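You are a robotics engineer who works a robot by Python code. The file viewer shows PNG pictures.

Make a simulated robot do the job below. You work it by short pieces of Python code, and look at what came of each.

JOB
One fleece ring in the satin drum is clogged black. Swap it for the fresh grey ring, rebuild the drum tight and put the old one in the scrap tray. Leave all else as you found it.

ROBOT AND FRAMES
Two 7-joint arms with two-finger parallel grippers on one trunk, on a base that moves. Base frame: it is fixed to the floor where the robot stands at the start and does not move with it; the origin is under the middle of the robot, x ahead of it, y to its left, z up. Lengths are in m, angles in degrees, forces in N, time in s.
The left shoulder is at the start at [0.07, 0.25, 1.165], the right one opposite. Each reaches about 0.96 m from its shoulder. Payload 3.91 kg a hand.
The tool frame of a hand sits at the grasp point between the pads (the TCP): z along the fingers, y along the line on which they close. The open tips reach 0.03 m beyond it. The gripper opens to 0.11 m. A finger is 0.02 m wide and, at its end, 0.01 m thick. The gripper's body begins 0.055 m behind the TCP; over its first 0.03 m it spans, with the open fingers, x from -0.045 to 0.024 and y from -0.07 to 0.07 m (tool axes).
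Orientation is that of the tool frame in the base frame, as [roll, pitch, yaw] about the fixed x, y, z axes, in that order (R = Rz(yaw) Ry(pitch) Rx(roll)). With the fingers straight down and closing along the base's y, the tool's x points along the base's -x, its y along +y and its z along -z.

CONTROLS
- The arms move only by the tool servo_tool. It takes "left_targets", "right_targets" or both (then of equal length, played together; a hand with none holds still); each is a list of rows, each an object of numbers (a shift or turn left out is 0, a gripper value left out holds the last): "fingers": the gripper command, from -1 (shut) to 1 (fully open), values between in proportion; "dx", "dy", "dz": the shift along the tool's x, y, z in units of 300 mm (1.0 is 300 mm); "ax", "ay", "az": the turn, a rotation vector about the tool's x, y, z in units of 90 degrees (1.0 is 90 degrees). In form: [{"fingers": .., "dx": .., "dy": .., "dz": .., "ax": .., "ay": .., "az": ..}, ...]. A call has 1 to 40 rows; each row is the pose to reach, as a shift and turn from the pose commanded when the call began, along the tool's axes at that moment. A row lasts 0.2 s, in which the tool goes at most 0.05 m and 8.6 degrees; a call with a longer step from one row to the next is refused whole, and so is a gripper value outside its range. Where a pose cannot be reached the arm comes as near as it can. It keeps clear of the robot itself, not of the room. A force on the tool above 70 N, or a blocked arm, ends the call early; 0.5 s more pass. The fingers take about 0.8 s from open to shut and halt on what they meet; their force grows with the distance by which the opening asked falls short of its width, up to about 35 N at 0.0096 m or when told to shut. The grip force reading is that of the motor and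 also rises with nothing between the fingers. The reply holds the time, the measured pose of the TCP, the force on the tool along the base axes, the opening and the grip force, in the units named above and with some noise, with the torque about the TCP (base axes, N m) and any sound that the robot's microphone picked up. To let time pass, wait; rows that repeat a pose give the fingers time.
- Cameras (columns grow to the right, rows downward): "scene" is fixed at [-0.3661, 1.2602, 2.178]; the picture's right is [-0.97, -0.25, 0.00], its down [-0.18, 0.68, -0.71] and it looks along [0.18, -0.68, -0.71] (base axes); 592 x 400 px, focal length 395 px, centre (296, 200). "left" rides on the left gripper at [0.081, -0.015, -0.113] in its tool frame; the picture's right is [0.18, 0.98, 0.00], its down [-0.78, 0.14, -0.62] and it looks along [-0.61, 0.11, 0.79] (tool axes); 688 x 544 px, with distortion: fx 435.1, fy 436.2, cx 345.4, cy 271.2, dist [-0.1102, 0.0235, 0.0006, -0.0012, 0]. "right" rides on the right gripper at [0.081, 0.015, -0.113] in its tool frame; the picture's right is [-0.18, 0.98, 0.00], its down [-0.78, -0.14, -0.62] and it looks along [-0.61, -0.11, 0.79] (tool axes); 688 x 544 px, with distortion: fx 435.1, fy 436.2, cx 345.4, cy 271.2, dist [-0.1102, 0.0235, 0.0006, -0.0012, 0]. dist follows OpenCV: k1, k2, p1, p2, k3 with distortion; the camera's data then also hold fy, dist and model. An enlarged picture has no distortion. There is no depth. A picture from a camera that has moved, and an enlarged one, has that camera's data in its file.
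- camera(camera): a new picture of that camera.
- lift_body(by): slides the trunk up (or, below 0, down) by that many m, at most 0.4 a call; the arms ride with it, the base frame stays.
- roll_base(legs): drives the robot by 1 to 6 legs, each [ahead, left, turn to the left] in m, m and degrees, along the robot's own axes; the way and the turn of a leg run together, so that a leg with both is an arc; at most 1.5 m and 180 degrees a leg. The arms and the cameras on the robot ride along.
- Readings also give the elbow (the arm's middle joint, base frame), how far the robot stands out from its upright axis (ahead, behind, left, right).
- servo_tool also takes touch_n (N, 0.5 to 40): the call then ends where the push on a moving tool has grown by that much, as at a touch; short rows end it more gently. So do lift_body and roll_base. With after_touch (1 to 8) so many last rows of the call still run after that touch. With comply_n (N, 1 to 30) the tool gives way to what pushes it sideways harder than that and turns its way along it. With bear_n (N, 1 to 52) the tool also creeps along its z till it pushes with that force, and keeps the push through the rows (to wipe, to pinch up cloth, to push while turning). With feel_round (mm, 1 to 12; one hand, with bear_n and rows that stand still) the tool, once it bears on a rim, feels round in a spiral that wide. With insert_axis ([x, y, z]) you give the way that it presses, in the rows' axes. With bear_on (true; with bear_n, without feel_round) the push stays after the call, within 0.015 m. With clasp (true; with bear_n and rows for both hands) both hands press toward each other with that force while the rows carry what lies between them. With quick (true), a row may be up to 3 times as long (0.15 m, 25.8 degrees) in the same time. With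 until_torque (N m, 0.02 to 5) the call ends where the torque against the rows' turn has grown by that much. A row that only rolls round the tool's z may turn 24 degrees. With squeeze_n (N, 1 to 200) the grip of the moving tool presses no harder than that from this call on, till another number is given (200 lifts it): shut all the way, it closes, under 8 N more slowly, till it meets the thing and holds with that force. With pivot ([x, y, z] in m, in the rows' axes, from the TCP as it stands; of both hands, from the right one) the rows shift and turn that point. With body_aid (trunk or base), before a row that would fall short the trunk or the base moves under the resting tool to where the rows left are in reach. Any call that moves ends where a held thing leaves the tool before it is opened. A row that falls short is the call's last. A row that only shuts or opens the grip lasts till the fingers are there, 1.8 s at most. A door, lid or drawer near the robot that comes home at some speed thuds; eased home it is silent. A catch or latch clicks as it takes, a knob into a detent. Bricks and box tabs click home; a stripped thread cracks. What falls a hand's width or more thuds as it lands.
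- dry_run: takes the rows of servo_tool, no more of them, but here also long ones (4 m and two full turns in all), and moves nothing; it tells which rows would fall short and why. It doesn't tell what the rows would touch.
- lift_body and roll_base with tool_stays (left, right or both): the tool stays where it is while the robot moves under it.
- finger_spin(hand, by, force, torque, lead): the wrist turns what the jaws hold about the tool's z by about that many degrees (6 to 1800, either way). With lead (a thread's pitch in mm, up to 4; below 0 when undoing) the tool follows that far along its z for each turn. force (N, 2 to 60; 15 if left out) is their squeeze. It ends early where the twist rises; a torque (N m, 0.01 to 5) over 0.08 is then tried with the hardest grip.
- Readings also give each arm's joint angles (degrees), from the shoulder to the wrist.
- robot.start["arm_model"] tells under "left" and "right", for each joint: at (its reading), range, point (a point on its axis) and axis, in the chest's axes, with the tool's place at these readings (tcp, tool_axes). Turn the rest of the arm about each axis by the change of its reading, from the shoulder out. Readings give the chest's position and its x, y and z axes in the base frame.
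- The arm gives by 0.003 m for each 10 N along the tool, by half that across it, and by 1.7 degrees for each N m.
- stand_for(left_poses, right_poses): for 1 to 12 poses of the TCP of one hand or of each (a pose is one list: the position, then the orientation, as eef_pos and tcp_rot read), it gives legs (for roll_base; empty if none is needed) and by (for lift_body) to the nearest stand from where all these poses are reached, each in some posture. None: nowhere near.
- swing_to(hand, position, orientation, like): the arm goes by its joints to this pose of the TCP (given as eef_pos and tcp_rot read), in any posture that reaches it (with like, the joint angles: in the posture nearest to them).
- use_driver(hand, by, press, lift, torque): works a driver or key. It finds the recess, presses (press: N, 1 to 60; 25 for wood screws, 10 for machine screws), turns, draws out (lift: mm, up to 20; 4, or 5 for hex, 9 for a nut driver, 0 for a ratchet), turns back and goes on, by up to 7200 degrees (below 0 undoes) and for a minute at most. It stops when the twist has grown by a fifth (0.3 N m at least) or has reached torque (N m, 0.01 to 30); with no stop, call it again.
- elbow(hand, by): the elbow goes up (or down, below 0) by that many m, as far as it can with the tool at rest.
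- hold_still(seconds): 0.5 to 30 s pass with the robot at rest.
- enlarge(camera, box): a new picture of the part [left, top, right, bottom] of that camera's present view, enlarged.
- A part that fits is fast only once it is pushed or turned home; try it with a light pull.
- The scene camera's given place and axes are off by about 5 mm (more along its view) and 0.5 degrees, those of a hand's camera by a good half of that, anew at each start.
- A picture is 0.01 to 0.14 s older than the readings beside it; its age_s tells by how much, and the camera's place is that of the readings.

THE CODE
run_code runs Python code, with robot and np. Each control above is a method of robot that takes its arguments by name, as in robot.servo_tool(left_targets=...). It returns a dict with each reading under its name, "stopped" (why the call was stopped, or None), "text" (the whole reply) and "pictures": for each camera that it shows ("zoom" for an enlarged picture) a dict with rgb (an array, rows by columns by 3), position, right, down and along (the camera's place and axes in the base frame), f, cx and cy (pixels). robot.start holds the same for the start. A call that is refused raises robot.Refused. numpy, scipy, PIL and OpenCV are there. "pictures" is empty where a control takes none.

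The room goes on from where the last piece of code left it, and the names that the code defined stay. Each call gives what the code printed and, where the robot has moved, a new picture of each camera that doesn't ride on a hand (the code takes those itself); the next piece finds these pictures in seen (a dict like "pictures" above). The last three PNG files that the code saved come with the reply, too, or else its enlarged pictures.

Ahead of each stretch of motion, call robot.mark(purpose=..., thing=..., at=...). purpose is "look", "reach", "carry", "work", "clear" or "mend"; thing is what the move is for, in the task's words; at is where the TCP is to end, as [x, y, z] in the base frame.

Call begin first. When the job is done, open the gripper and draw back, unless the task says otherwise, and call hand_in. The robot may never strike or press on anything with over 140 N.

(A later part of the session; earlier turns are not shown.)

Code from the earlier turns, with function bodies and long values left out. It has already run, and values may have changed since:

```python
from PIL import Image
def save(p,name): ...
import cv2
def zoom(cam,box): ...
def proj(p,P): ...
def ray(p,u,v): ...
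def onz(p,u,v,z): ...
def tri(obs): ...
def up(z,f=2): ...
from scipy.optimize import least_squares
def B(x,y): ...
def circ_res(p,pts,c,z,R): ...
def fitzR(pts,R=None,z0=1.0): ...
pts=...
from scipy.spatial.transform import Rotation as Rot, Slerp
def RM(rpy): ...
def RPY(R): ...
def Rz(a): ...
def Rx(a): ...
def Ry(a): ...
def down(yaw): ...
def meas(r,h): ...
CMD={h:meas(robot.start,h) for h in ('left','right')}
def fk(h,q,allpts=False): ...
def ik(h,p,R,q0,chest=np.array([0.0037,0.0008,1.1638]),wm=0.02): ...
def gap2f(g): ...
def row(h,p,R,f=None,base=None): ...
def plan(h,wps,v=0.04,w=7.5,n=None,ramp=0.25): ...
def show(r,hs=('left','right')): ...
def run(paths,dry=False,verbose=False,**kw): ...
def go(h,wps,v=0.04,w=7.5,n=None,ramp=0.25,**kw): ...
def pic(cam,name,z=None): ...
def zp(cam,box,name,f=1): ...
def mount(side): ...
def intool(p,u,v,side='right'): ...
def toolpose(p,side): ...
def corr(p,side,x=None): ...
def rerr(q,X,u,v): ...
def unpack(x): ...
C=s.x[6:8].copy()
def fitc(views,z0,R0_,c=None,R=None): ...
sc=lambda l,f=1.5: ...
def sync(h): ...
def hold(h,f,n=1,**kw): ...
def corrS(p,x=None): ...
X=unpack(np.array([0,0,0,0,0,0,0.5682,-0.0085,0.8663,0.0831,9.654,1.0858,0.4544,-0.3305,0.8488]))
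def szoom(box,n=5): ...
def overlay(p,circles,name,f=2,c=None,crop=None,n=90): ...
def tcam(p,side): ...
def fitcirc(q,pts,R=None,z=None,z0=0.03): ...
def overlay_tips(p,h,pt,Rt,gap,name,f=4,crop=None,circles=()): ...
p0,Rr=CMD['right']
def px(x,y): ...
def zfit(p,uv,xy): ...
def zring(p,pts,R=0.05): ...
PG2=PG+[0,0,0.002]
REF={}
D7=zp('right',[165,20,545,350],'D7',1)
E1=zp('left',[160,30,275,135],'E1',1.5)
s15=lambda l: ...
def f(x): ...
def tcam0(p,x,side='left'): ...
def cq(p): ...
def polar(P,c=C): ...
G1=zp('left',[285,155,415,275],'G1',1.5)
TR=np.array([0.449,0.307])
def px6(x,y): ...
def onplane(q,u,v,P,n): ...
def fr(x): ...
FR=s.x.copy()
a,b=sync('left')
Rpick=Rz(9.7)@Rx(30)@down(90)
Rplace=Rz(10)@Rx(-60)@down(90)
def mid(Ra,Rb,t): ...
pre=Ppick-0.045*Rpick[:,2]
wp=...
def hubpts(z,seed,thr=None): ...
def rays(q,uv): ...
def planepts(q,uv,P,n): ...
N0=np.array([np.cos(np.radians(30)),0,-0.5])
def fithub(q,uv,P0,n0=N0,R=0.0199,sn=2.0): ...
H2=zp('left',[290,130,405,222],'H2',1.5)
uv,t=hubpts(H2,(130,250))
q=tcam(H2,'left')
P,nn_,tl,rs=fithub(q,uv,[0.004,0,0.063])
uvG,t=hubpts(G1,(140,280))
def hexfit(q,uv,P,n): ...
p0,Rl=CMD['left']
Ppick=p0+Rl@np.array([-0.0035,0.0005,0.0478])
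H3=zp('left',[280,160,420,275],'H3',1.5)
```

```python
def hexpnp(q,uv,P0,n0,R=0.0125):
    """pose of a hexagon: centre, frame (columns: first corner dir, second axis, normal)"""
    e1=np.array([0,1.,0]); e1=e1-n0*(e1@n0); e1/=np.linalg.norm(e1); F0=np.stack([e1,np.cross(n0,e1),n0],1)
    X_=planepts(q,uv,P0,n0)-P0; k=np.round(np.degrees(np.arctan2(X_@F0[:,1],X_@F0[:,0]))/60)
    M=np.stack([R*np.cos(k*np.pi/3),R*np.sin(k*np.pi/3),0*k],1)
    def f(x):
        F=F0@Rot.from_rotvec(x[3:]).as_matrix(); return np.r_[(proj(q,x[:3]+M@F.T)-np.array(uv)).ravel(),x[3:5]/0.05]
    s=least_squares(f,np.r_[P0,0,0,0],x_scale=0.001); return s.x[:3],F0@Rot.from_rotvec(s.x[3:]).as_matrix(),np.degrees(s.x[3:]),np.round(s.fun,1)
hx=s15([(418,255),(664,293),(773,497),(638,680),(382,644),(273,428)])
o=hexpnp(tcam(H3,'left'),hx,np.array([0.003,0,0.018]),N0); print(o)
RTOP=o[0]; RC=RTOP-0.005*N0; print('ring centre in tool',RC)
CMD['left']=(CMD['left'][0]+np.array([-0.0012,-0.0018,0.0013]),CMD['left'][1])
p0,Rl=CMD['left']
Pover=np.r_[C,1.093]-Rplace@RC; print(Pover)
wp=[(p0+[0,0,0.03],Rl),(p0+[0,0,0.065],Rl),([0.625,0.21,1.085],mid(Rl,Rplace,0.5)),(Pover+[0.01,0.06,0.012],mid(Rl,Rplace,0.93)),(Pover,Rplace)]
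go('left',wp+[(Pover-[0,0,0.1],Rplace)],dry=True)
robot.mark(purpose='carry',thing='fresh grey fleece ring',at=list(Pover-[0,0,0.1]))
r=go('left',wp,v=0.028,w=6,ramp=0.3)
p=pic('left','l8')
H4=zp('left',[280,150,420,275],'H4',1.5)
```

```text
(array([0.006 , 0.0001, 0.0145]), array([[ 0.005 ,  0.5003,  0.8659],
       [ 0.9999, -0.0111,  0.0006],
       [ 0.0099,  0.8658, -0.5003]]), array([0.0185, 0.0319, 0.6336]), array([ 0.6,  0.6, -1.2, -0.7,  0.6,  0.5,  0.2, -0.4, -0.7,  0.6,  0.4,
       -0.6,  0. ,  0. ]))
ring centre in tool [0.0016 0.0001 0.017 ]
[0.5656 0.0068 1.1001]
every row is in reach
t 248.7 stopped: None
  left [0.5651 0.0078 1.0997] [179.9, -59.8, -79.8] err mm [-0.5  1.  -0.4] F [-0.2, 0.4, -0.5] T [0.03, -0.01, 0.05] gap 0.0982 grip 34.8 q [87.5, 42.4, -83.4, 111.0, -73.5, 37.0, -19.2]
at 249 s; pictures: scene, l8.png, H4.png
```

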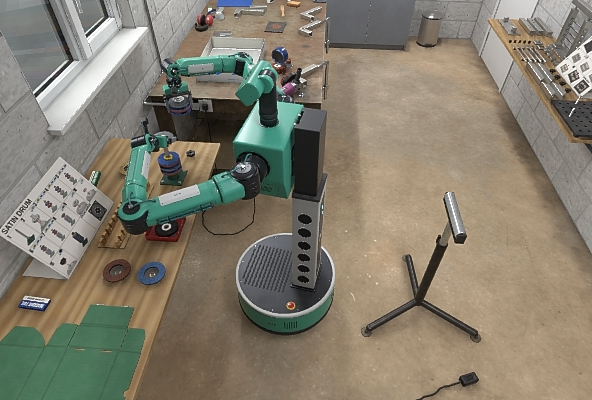

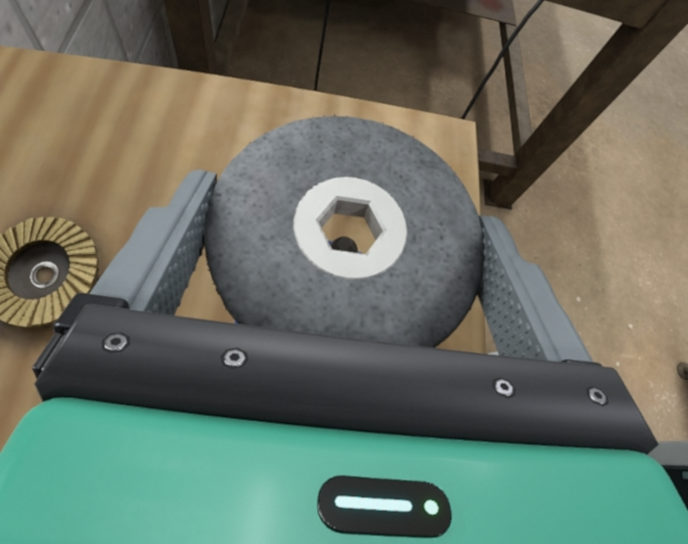

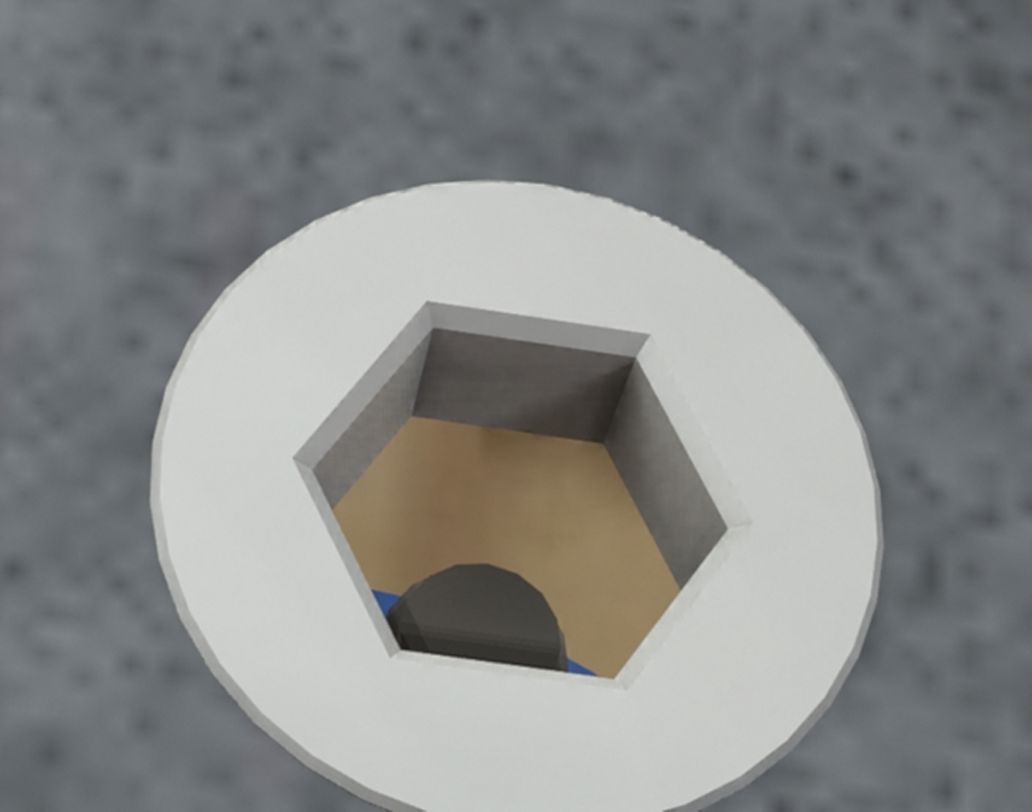

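```python
q=tcam(H4,'left')
o=hexpnp(q,s15([(428,301),(651,334),(751,522),(627,689),(390,656),(293,458)]),RTOP,N0); print(o)
RTOP=o[0]; RF=o[1]; p0,Rl=CMD['left']
print('ring top world',p0+Rl@RTOP,'normal',Rl@RF[:,2],'corner az',np.degrees(np.arctan2(*(Rl@RF[:,0])[[1,0]])))
upT=Rl.T@np.array([0,0,1.])
st=s15([(398,598),(420,579),(450,567),(485,563),(520,573),(546,597),(562,630),(567,665)])
for dz in (0.021,0.0223,0.0235):
    Pp=RTOP-dz*upT; X_=(planepts(q,st,Pp,upT)-Pp)@Rl.T
    s=least_squares(lambda x:np.linalg.norm(X_[:,:2]-x[:2],axis=1)-x[2],[0,0,0.005],x_scale=0.001); print(dz,s.x*1000)
qe=cq(E1); X_=planepts(qe,s15([(219,640),(235,597),(280,577),(325,587),(358,622),(368,670),(352,712),(312,728),(265,716),(232,685)]),np.r_[C,1.0757],np.array([0,0,1.])); print(np.linalg.norm(X_[:,:2]-X_[:,:2].mean(0),axis=1)*1000)
S9=szoom([120,112,216,177]); overlay(S9,[(1.098,0.02,(255,0,0)),(1.097,0.05,(0,255,0))],'ov.png',f=4,crop=(600,200,1700,1300))
```

```text
(array([0.0057, 0.0001, 0.015 ]), array([[ 0.012 ,  0.5006,  0.8656],
       [ 0.9999, -0.0047, -0.0111],
       [-0.0015,  0.8657, -0.5006]]), array([ 0.0398, -0.6371,  0.2697]), array([-0.3,  0. , -0.3,  0. ,  0.6,  0.2, -0.6, -0.4,  0.2,  0.4,  0.3,
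       -0.3,  0. , -0.2]))
ring top world [ 0.5683 -0.0088  1.0975] normal [0.0108 0.0026 0.9999] corner az -169.73048577412004
0.021 [-0.4542 -0.6139  5.5428]
0.0223 [-0.4856 -1.25    5.59  ]
0.0235 [-0.5147 -1.8371  5.6335]
[4.968  4.8722 5.044  5.343  5.1884 4.8394 4.9299 4.9952 5.139  5.1737]
at 249 s; pictures: ov.png
```

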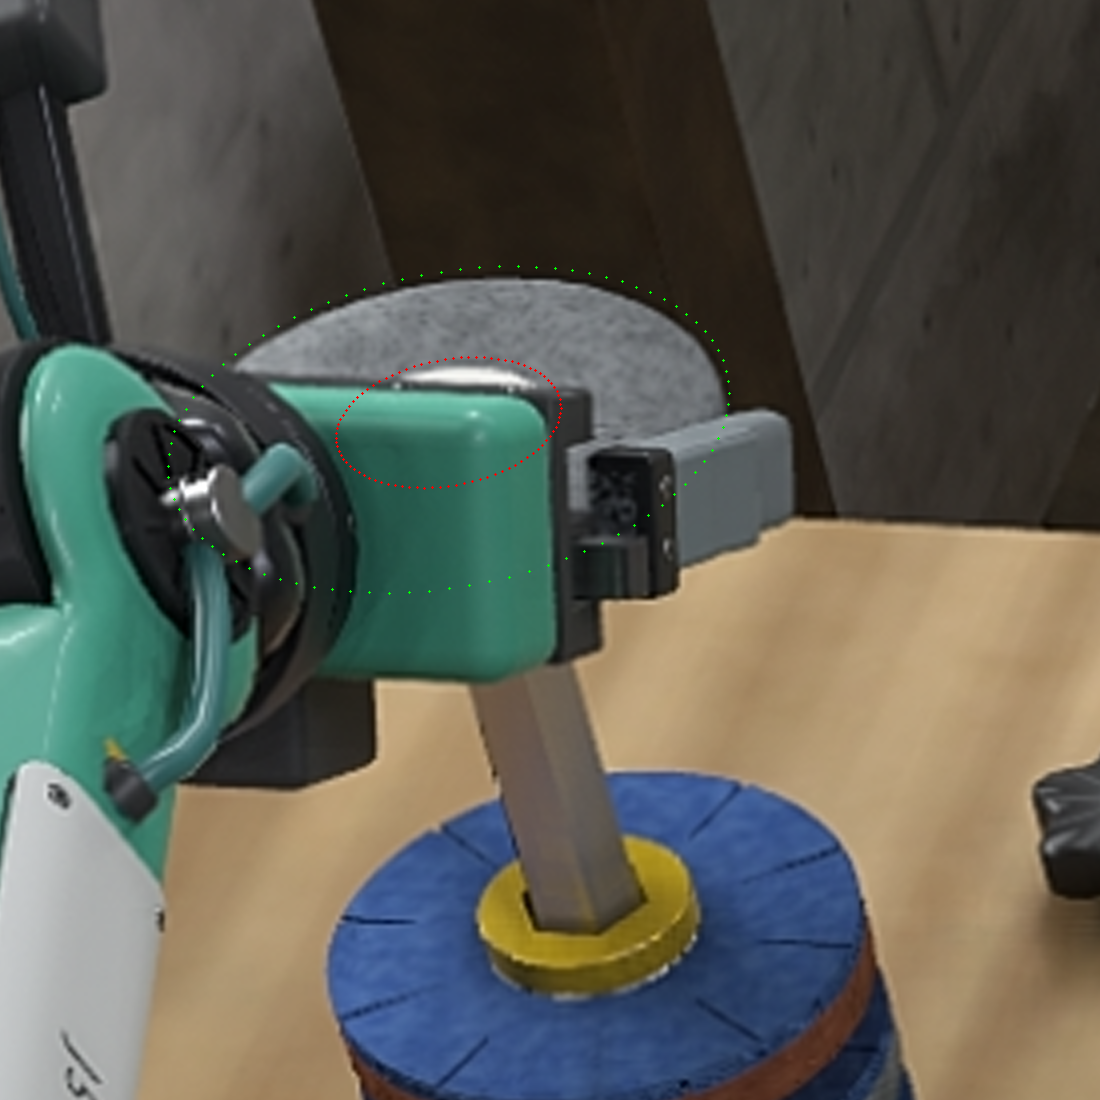

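```python
P1=p0+np.array([-0.0004,-0.0008,-0.0225])
r=go('left',[(P1,Rl)],v=0.006,touch_n=4)
H5=zp('left',[280,150,420,275],'H5',1.5)
```

```text
t 250.2 stopped: None
  left [0.5647 0.0047 1.0782] [179.8, -59.8, -79.9] err mm [-0.5 -1.3  0.6] F [0.4, -0.5, -0.3] T [0.03, -0.02, 0.02] gap 0.0982 grip 34.6 q [87.0, 42.3, -85.6, 111.3, -74.5, 34.8, -19.7]
at 250 s; pictures: scene, H5.png
```

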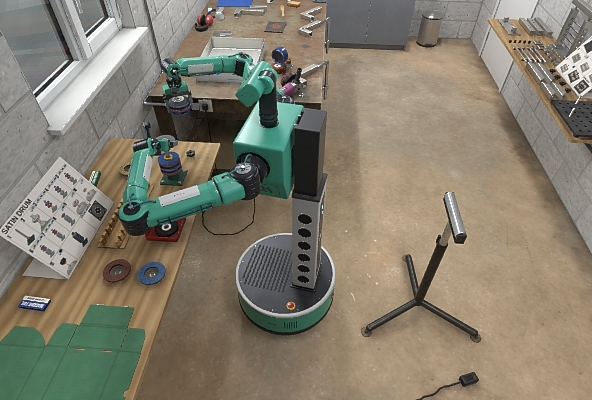

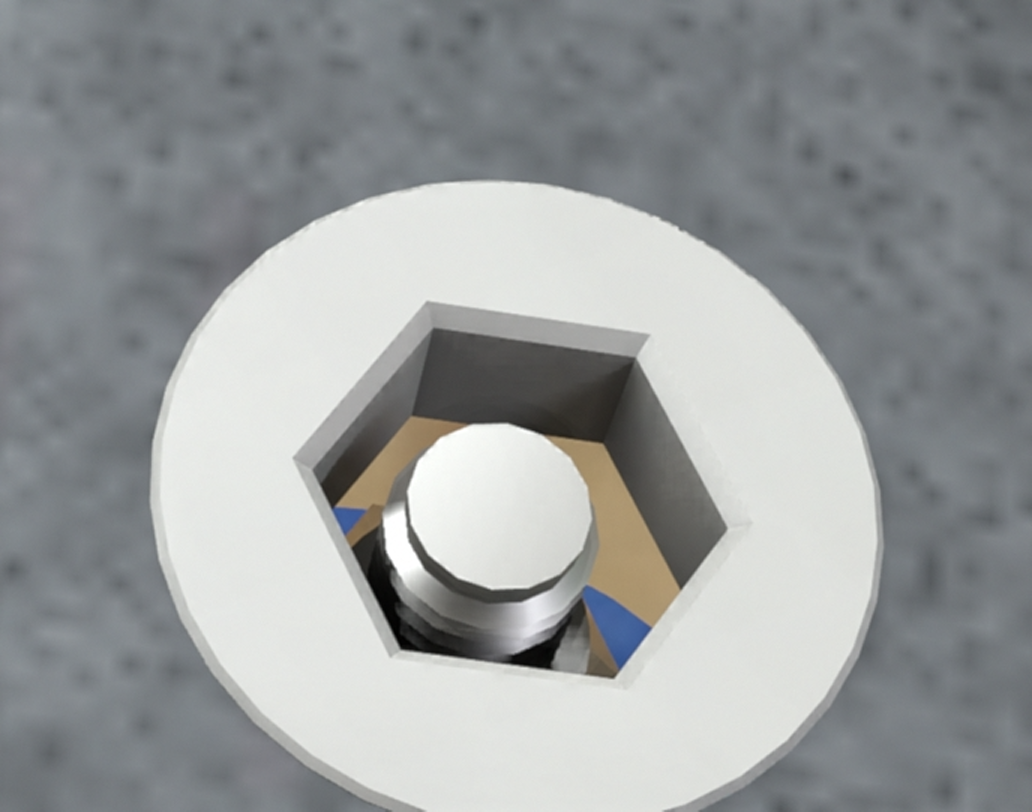

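```python
q=tcam(H5,'left'); p0,Rl=CMD['left']
st=s15([(407,495),(420,460),(450,433),(485,423),(521,427),(554,443),(579,471),(591,505),(587,540),(565,570),(534,587),(497,590),(461,580),(432,558),(412,529)])
for dz in (-0.002,-0.0007,0.001):
    Pp=RTOP-dz*upT; X_=(planepts(q,st,Pp,upT)-Pp)@Rl.T
    s=least_squares(lambda x:np.linalg.norm(X_[:,:2]-x[:2],axis=1)-x[2],[0,0,0.005],x_scale=0.001); print(dz,s.x*1000)
    if dz==-0.0007: off=s.x[:2].copy()
Pp=RTOP-0.019*upT; X_=(planepts(q,s15([(375,505)]),Pp,upT)-Pp)@Rl.T; print(polar(X_[0],off))
P2=p0+np.r_[off*0.85,-0.002]
r=go('left',[(P2,Rl),(P2+[0,0,-0.022],Rl)],v=0.003,touch_n=5)
H6=zp('left',[280,150,420,275],'H6',1.5)
```

```text
-0.002 [1.0615 2.4621 4.9304]
-0.0007 [1.0396 1.7441 4.9798]
0.001 [1.0111 0.8053 5.0444]
(10.87, -50.3)
t 253.3 stopped: None
  left [0.5643 0.0063 1.0529] [179.8, -59.8, -80.0] err mm [-1.8 -1.2 -0.7] F [-0.2, -2.5, 0.5] T [-0.07, 0.01, 0.01] gap 0.0982 grip 34.6 q [84.4, 42.6, -86.2, 111.0, -75.5, 33.5, -21.6]
at 253 s; pictures: scene, H6.png
```

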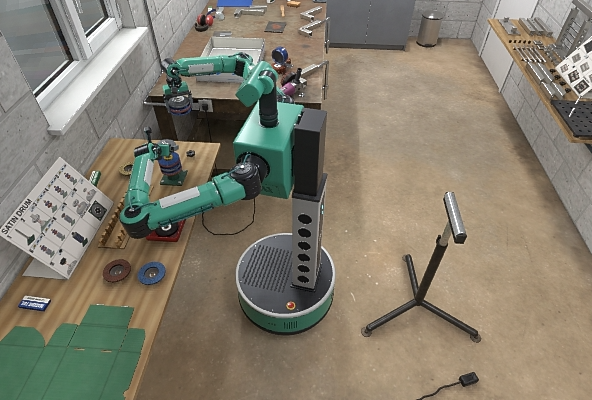

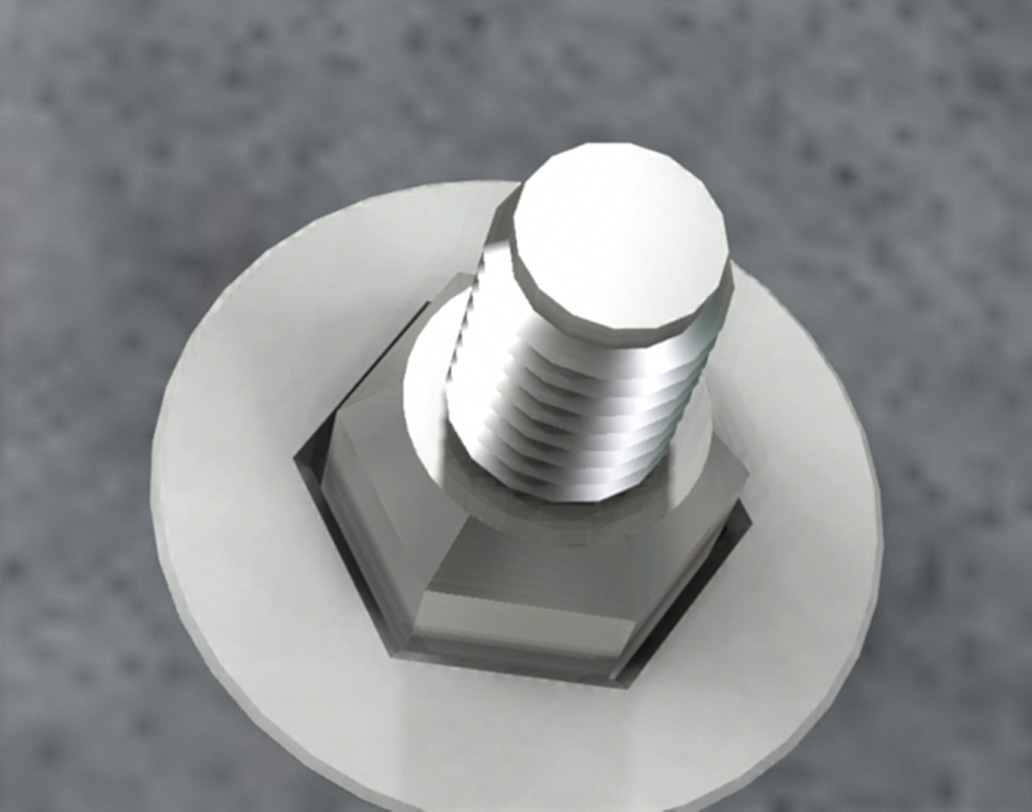

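```python
p0,Rl=CMD['left']
r=go('left',[(p0+np.array([0,-0.0005,-0.051]),Rl)],v=0.006,touch_n=6)
p=pic('left','l9')
S9=szoom([120,122,216,187]); Image.fromarray(up(S9,4)[200:1400,600:1700]).save('ov.png')
```

```text
t 256.1 stopped: None
  left [0.5646 0.0067 1.003 ] [179.8, -59.8, -80.0] err mm [-1.5 -0.3  0.4] F [-0.5, -3.4, 1.3] T [-0.08, 0.03, -0.03] gap 0.0982 grip 35.1 q [79.4, 42.3, -87.7, 110.1, -78.0, 30.3, -24.7]
at 256 s; pictures: scene, l9.png, ov.png
```

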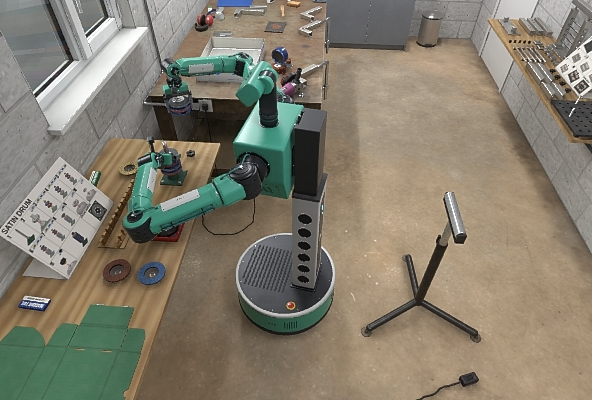

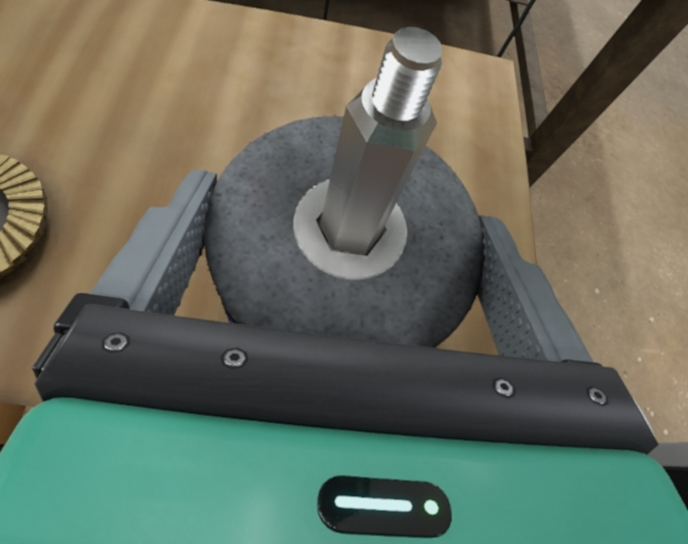

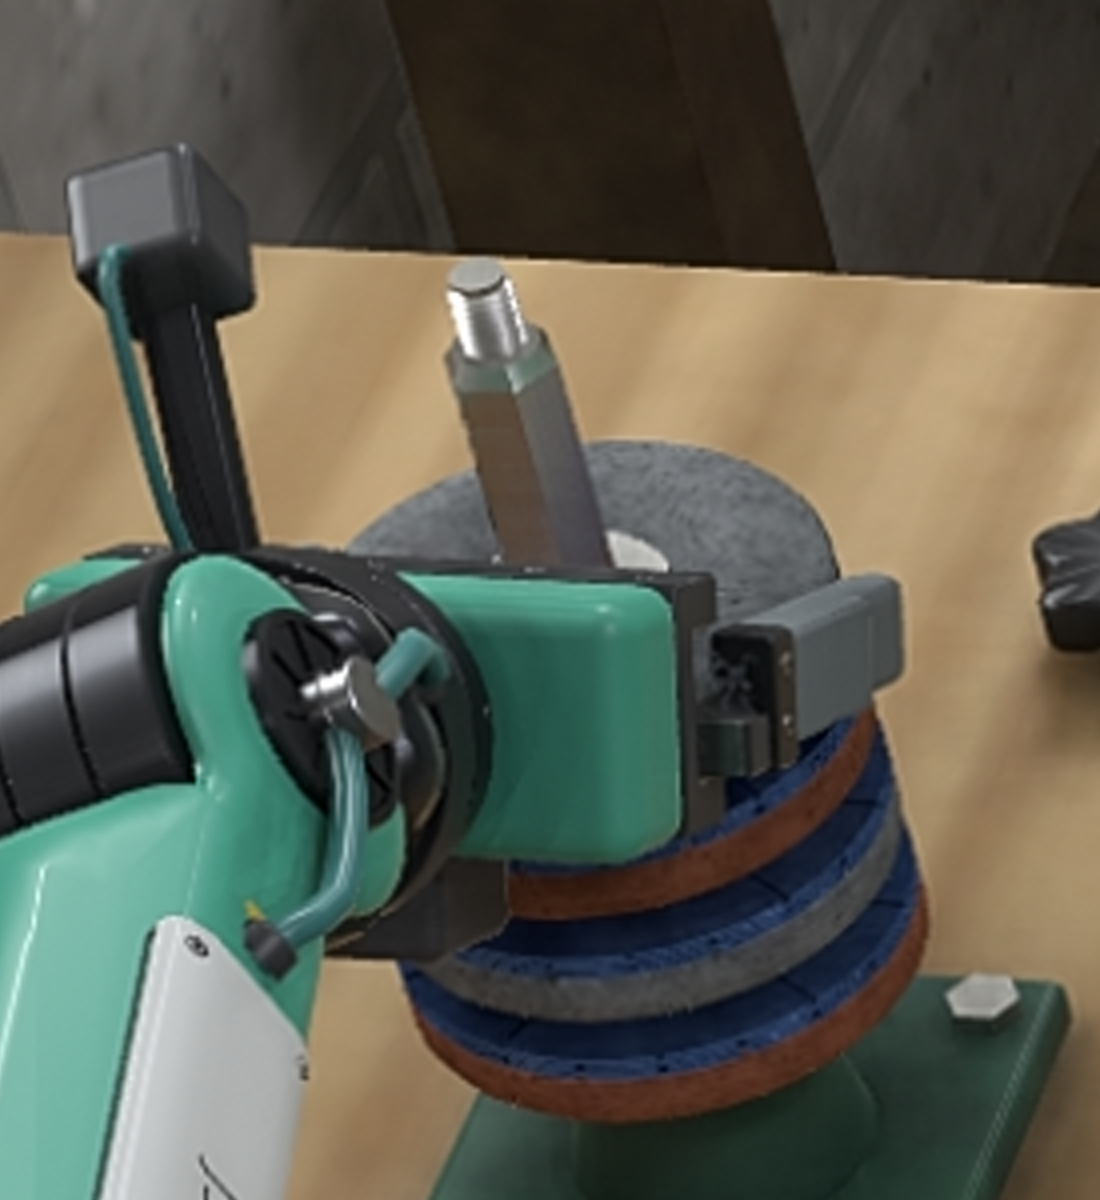

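```python
p0,Rl=CMD['left']
LP=np.array([0.53,0.21,1.11])
robot.mark(purpose='clear',thing='fresh grey fleece ring',at=list(LP))
r=hold('left',1.0)
wp=[(p0-0.07*Rl[:,2],Rl),(LP,Rl)]
go('left',wp,dry=True)
r=go('left',wp,v=0.03)
S10=szoom([120,120,216,185]); overlay(S10,[(0.998,0.02,(255,0,0)),(0.988,0.05,(0,255,0))],'ov.png',f=5,crop=(900,350,2000,1750))
D9=zp('right',[165,20,545,350],'D9',1)
print(np.abs(cv2.GaussianBlur(np.asarray(D9['rgb'],np.float32),(0,0),1.5)-cv2.GaussianBlur(np.asarray(D7['rgb'],np.float32),(0,0),1.5))[200:,100:600].max())
```

```text
t 256.9 stopped: None
  left [0.5647 0.0084 1.0021] [179.8, -59.9, -79.8] err mm [-1.4  1.4 -0.5] F [-0.6, 0.0, -0.8] T [0.03, 0.03, -0.03] gap 0.1101 grip 0.0 q [79.3, 42.4, -87.8, 110.2, -78.0, 30.3, -24.7]
every row is in reach
t 260.1 stopped: None
  left [0.5288 0.2095 1.1121] [179.8, -59.9, -79.8] err mm [-1.2 -0.5  2.1] F [0.7, 0.4, 0.0] T [-0.01, 0.01, 0.02] gap 0.1101 grip 0.0 q [79.5, 69.8, -72.4, 115.9, -50.7, 50.8, -46.2]
48.76021
at 260 s; pictures: scene, ov.png, D9.png
```

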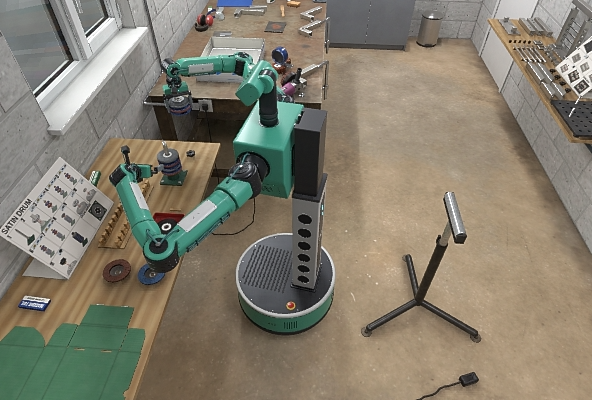

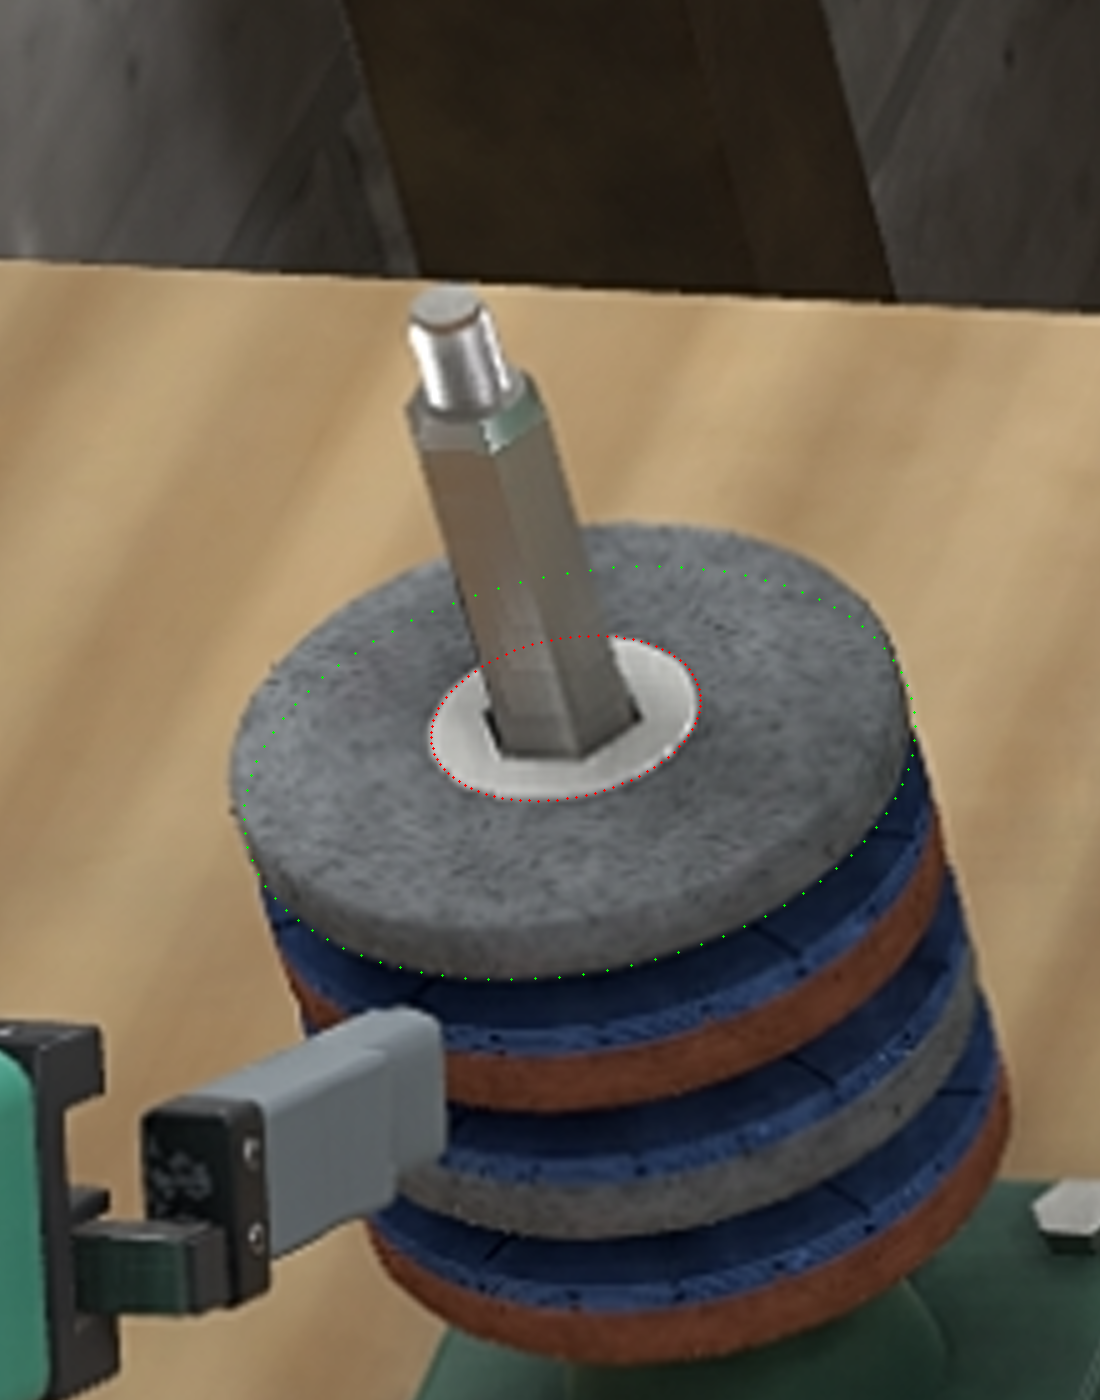

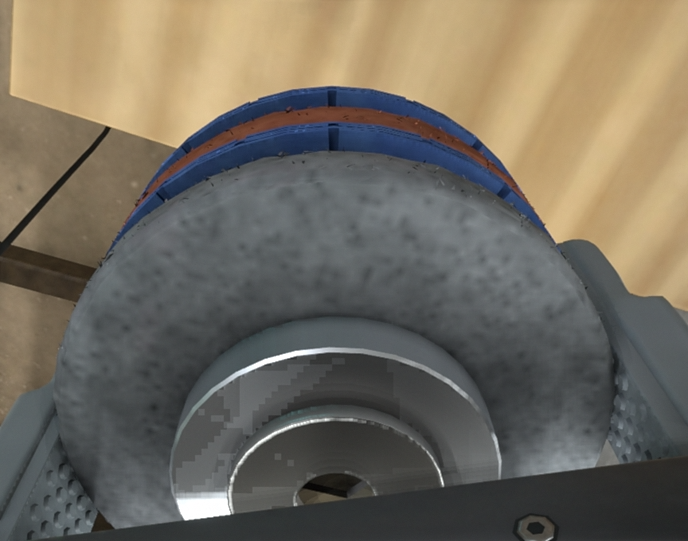

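```python
robot.mark(purpose='carry',thing='rings above the fresh ring',at=list(PG2))
Ptop=REF['top'][0][0]
r=go('right',[(Ptop,Rr)],v=0.022,ramp=0.4)
def shift(a,b,box):
    g=lambda z:cv2.GaussianBlur(np.asarray(z['rgb'],np.float32).mean(2),(0,0),0.8)
    A,Bm=g(a),g(b); x0,y0,x1,y1=box; T=A[y0:y1,x0:x1]; m=14
    X0,Y0=max(0,x0-m),max(0,y0-m)
    S=Bm[Y0:y1+m,X0:x1+m]; c=cv2.matchTemplate(S,T,cv2.TM_CCOEFF_NORMED); j,i=np.unravel_index(c.argmax(),c.shape)
    sub=lambda l,mm,rr:0.5*(l-rr)/(l-2*mm+rr)
    return np.array([i+X0-x0+sub(*c[j,i-1:i+2]),j+Y0-y0+sub(*c[j-1:j+2,i])]).round(2),round(float(c.max()),2)
Sn=szoom([120,100,216,165]); Hn=zoom('right',[230,0,480,190])
for nm,bx in [('washer',(205,150,290,205)),('tipL',(175,225,200,270)),('tipR',(330,185,355,235)),('fixed bolt',(380,385,420,399)),('knob',(405,312,440,350))]:
    try: print(nm,shift(REF['top'][1],Sn,bx))
    except Exception as e: print(nm,e)
Image.fromarray(np.hstack([REF['top'][2]['rgb'],Hn['rgb']])).save('a.png')
Image.fromarray(np.hstack([up(REF['top'][1],2)[:,250:950],up(Sn,2)[:,250:950]])).save('b.png')
```

```text
t 264.1 stopped: None
  right [ 0.5678 -0.0107  1.1198] [-180.0, 0.0, 128.1] err mm [ 0.1 -2.3  2.3] F [0.0, 1.0, -3.0] T [0.01, 0.0, -0.01] gap 0.0998 grip 34.8 q [100.4, 18.6, -83.5, 92.2, -79.8, 99.3, -53.2]
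washer (array([ 1.23, -1.98]), 0.99)
tipL (array([ 1.23, -2.04]), 0.99)
tipR (array([ 1.36, -2.34]), 0.97)
fixed bolt (array([-0.01, -0.03]), 1.0)
knob (array([-0.02, -0.01]), 1.0)
at 264 s; pictures: scene, a.png, b.png
```

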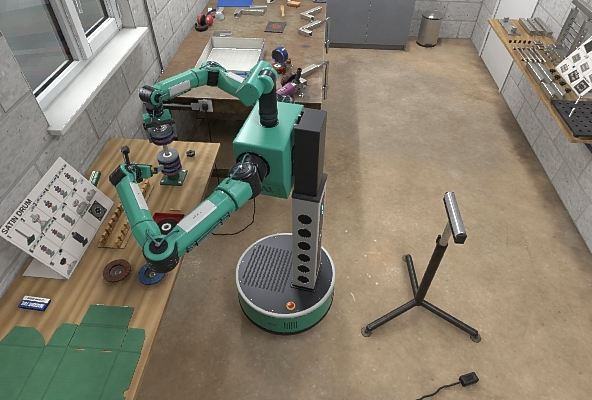

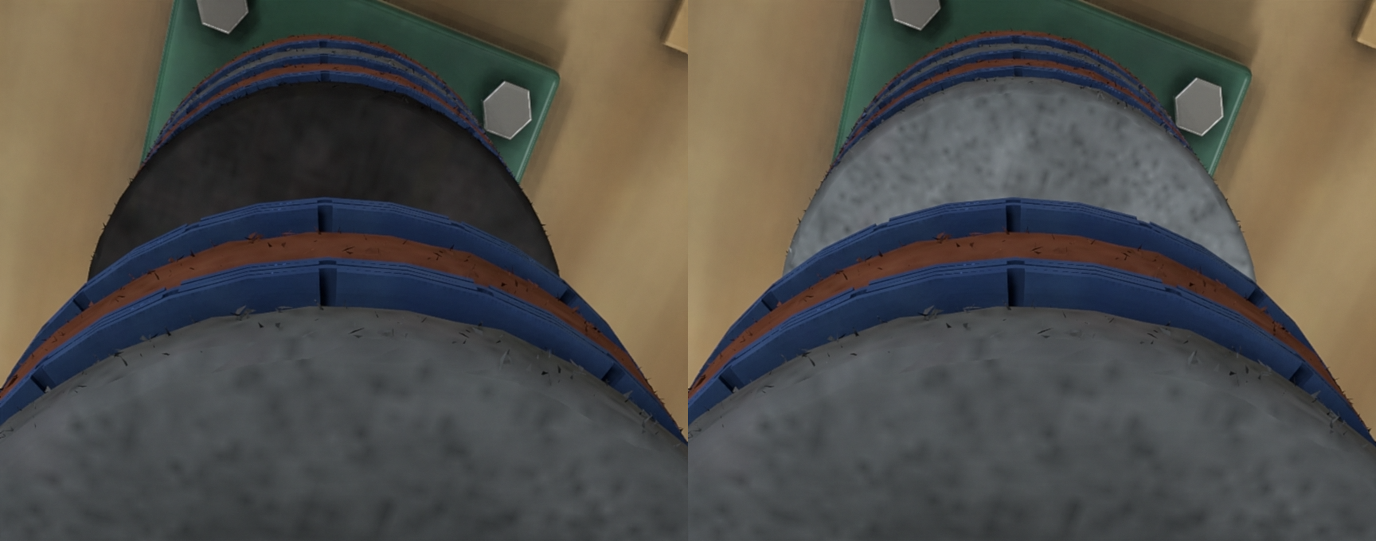

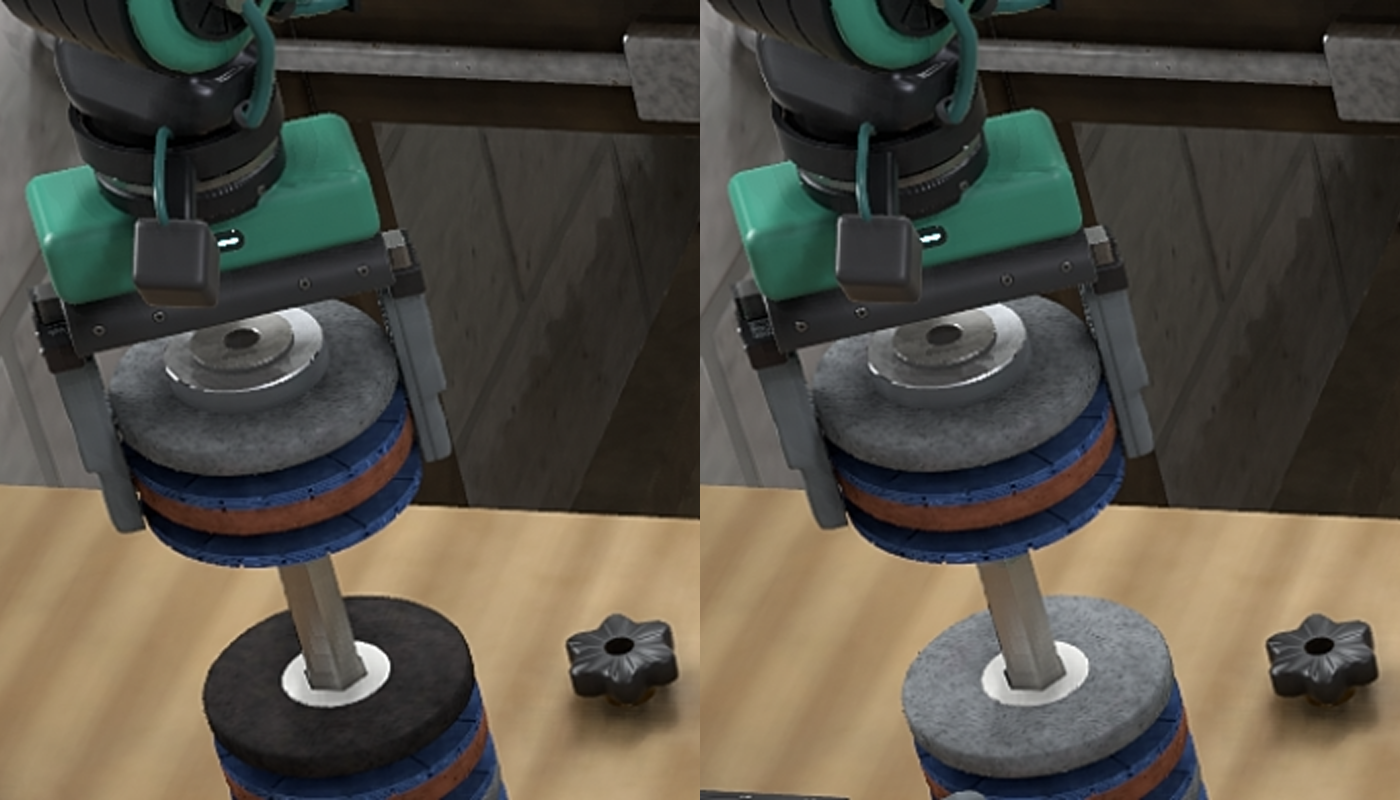

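```python
H0=REF['top'][2]; S0t=REF['top'][1]
sb=[shift(H0,Hn,bx) for bx in [(478,75,538,145),(195,3,255,40),(300,45,350,78)]]; print(sb)
qh=corr(H0,'right'); 
pts=[X['C'],X['B'],np.r_[C+0.05*np.array([np.cos(np.radians(130)),np.sin(np.radians(130))]),0.965]]
print([proj(qh,P) for P in pts])
def f(d):
    o=[]
    for P,(s_,c_) in zip(pts,sb): o+=list((proj(qh,P-d)[0]-proj(qh,P)[0]-s_)/0.7)
    P=np.r_[C,1.11]; o+=list((proj(S0t,P+d)[0]-proj(S0t,P)[0]-np.array([1.28,-2.15]))/0.15)
    return o
s=least_squares(f,np.zeros(3),x_scale=0.001); print(s.x*1000,np.round(s.fun,1)); dtop=s.x
Image.fromarray(up(REF['low'][2],1.5)).save('a.png')
```

```text
Traceback (most recent call last):
  File "code53", line 3, in <module>
    sb=[shift(H0,Hn,bx) for bx in [(478,75,538,145),(195,3,255,40),(300,45,350,78)]]; print(sb)
        ~~~~~^^^^^^^^^^
  File "code52", line 11, in shift
    return np.array([i+X0-x0+sub(*c[j,i-1:i+2]),j+Y0-y0+sub(*c[j-1:j+2,i])]).round(2),round(float(c.max()),2)
                                                        ~~~^^^^^^^^^^^^^^^
TypeError: shift.<locals>.<lambda>() missing 3 required positional arguments: 'l', 'mm', and 'rr'
at 264 s; pictures: none, as the robot has not moved
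```

```python
sb=[shift(H0,Hn,bx) for bx in [(478,75,538,145),(195,10,255,42),(300,45,350,74)]]; print(sb)
qh=corr(H0,'right'); 
pts=[X['C'],X['B'],np.r_[C+0.05*np.array([np.cos(np.radians(130)),np.sin(np.radians(130))]),0.965]]
print([proj(qh,P) for P in pts])
def f(d):
    o=[]
    for P,(s_,c_) in zip(pts,sb): o+=list((proj(qh,P-d)[0]-proj(qh,P)[0]-s_)/0.7)
    P=np.r_[C,1.11]; o+=list((proj(S0t,P+d)[0]-proj(S0t,P)[0]-np.array([1.28,-2.15]))/0.15)
    return o
s=least_squares(f,np.zeros(3),x_scale=0.001); print(s.x*1000,np.round(s.fun,1)); dtop=s.x
Image.fromarray(up(REF['low'][2],1.5)).save('a.png')
```

```text
[(array([ 3.75, -3.47]), 0.98), (array([ 3.97, -3.55]), 0.99), (array([ 4.95, -4.58]), 0.96)]
[array([[508.7447, 114.2306]]), array([[224.4185,   3.8323]]), array([[275.7467,  72.3764]])]
[-0.6581 -1.1257  1.1976] [-0.2 -0.   0.4  0.1  0.9 -0.3 -0.8  0.3]
at 264 s; pictures: a.png
```

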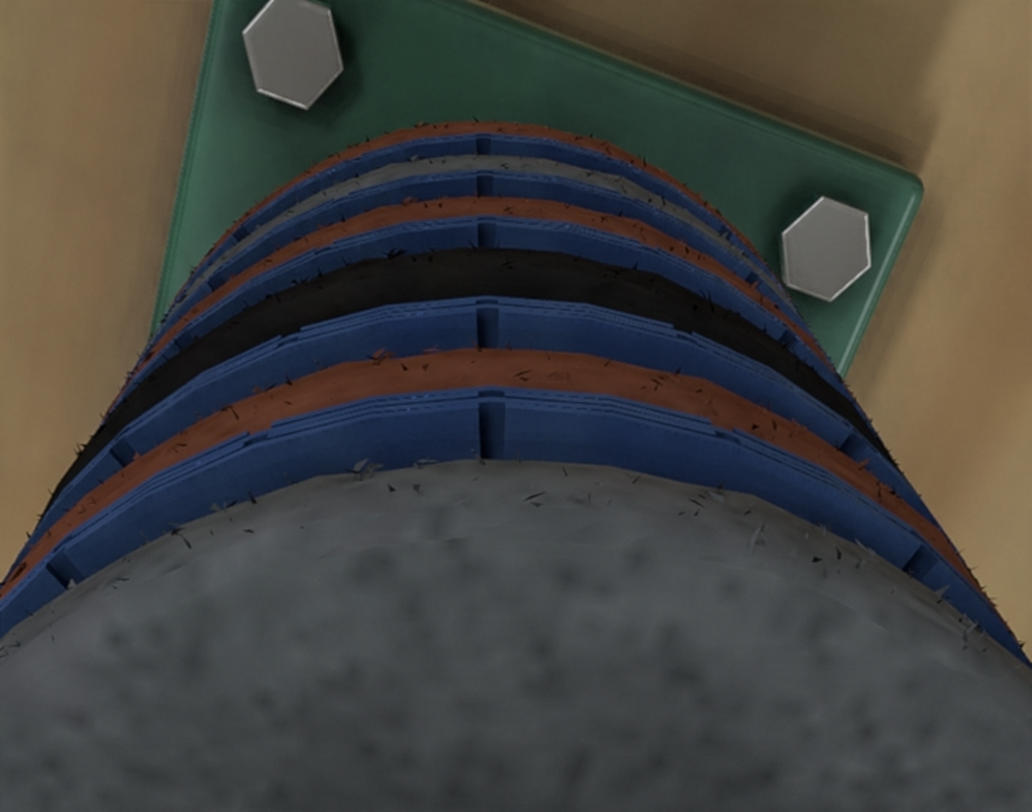

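```python
Pa=PG2+np.array([0.0005,0.0008,0.067])
r=go('right',[(Pa,Rr)],v=0.005,touch_n=4)
Sn=szoom([120,100,216,165]); Hn=zoom('right',[230,0,480,190])
def shift2(a,b,box,guess,m=10):
    g=lambda z:cv2.GaussianBlur(np.asarray(z['rgb'],np.float32).mean(2),(0,0),0.8)
    A,Bm=g(a),g(b); x0,y0,x1,y1=box; T=A[y0:y1,x0:x1]; gx,gy=np.round(guess).astype(int)
    X0,Y0=max(0,x0+gx-m),max(0,y0+gy-m)
    S=Bm[Y0:y1+gy+m,X0:x1+gx+m]; c=cv2.matchTemplate(S,T,cv2.TM_CCOEFF_NORMED); j,i=np.unravel_index(c.argmax(),c.shape)
    sub=lambda l,mm,rr:0.5*(l-rr)/(l-2*mm+rr)
    return np.array([i+X0-x0+sub(*c[j,i-1:i+2]),j+Y0-y0+sub(*c[j-1:j+2,i])]),round(float(c.max()),2)
SL=REF['low'][1]; HL=REF['low'][2]; ql=corr(HL,'right'); PL=REF['low'][0][0]
def packoff(Sn,Hn,dz):
    d0=np.array([0,0,dz]); so=[];ho=[]
    for P in [PL+Rr@np.array([0.01,0.052,0.026]),PL+Rr@np.array([0.01,-0.052,0.026]),PL+Rr@np.array([0.05,0,0.012])]:
        u,v=proj(SL,P)[0].astype(int); g=proj(SL,P+d0)[0]-proj(SL,P)[0]
        hw=10 if len(so)<2 else 30
        s_,c_=shift2(SL,Sn,(u-hw,v-12,u+hw,v+(5 if len(so)<2 else 12)),g); so.append((P,s_,c_))
    for uv in [(826/1.5,248/1.5),(293/1.5,62/1.5)]:
        P=onz(ql,*uv,0.8663); g=proj(ql,P-d0)[0]-proj(ql,P)[0]; k=(PL[2]+0.113-0.8663)/(PL[2]+dz+0.113-0.8663)
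        M=np.array([[k,0,uv[0]*(1-k)],[0,k,uv[1]*(1-k)]]); W={'rgb':cv2.warpAffine(np.asarray(HL['rgb']),M,(688,541),flags=cv2.INTER_CUBIC)}
        u,v=int(uv[0]),int(uv[1]); top=max(v-30,int(14-g[1]))
        s_,c_=shift2(W,Hn,(u-30,top,u+30,v+30),g); ho.append((P,s_,c_))
    def f(x):
        o=[]
        for P,s_,c_ in so: o+=list((proj(SL,P+x[:3])[0]-proj(SL,P)[0]-s_)/0.3)
        for P,s_,c_ in ho:
            Pp=PL+Rot.from_rotvec(-x[3:]).apply(P-PL-x[:3]); o+=list((proj(ql,Pp)[0]-proj(ql,P)[0]-s_)/0.5)
        pr=Rot.from_matrix(toolpose(Hn,'right')[1]@toolpose(HL,'right')[1].T).as_rotvec()
        return np.r_[o,(x[3:]-pr)/0.0008]
    s=least_squares(f,np.r_[d0,0,0,0],x_scale=0.001)
    print('offset mm',np.round(s.x[:3]*1000,2),'rot deg',np.round(np.degrees(s.x[3:]),2),np.round(s.fun,1),[a[2] for a in so+ho]); return s.x
xo=packoff(REF['top'][1],REF['top'][2],0.078)
xo=packoff(Sn,Hn,0.057)
```

```text
t 265.8 stopped: None
  right [ 0.5678 -0.0095  1.0966] [179.9, 0.0, 128.1] err mm [-0.4 -1.9  0.1] F [0.1, 1.1, -2.6] T [-0.01, 0.04, 0.02] gap 0.0998 grip 34.7 q [98.7, 18.7, -84.5, 93.1, -81.5, 97.7, -52.8]
offset mm [-1.91  0.26 79.86] rot deg [-0.03 -0.22  0.03] [-0.1 -6.1  0.5 12.8 -2.  -5.4 -1.4  0.3  2.5 -0.8  1.1 -1.3 -0.8] [0.98, 0.52, 0.97, 0.91, 0.98]
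offset mm [-1.35 -0.3  56.14] rot deg [ 0.01 -0.07 -0.04] [-0.   2.1  0.5 -4.1  0.2  1.8 -0.3  0.7 -0.1 -0.7 -0.3  0.5 -0.3] [0.98, 0.8, 0.96, 0.93, 0.99]
at 266 s; pictures: scene, 259_zoom.png, 260_zoom.png, 261_zoom.png
```

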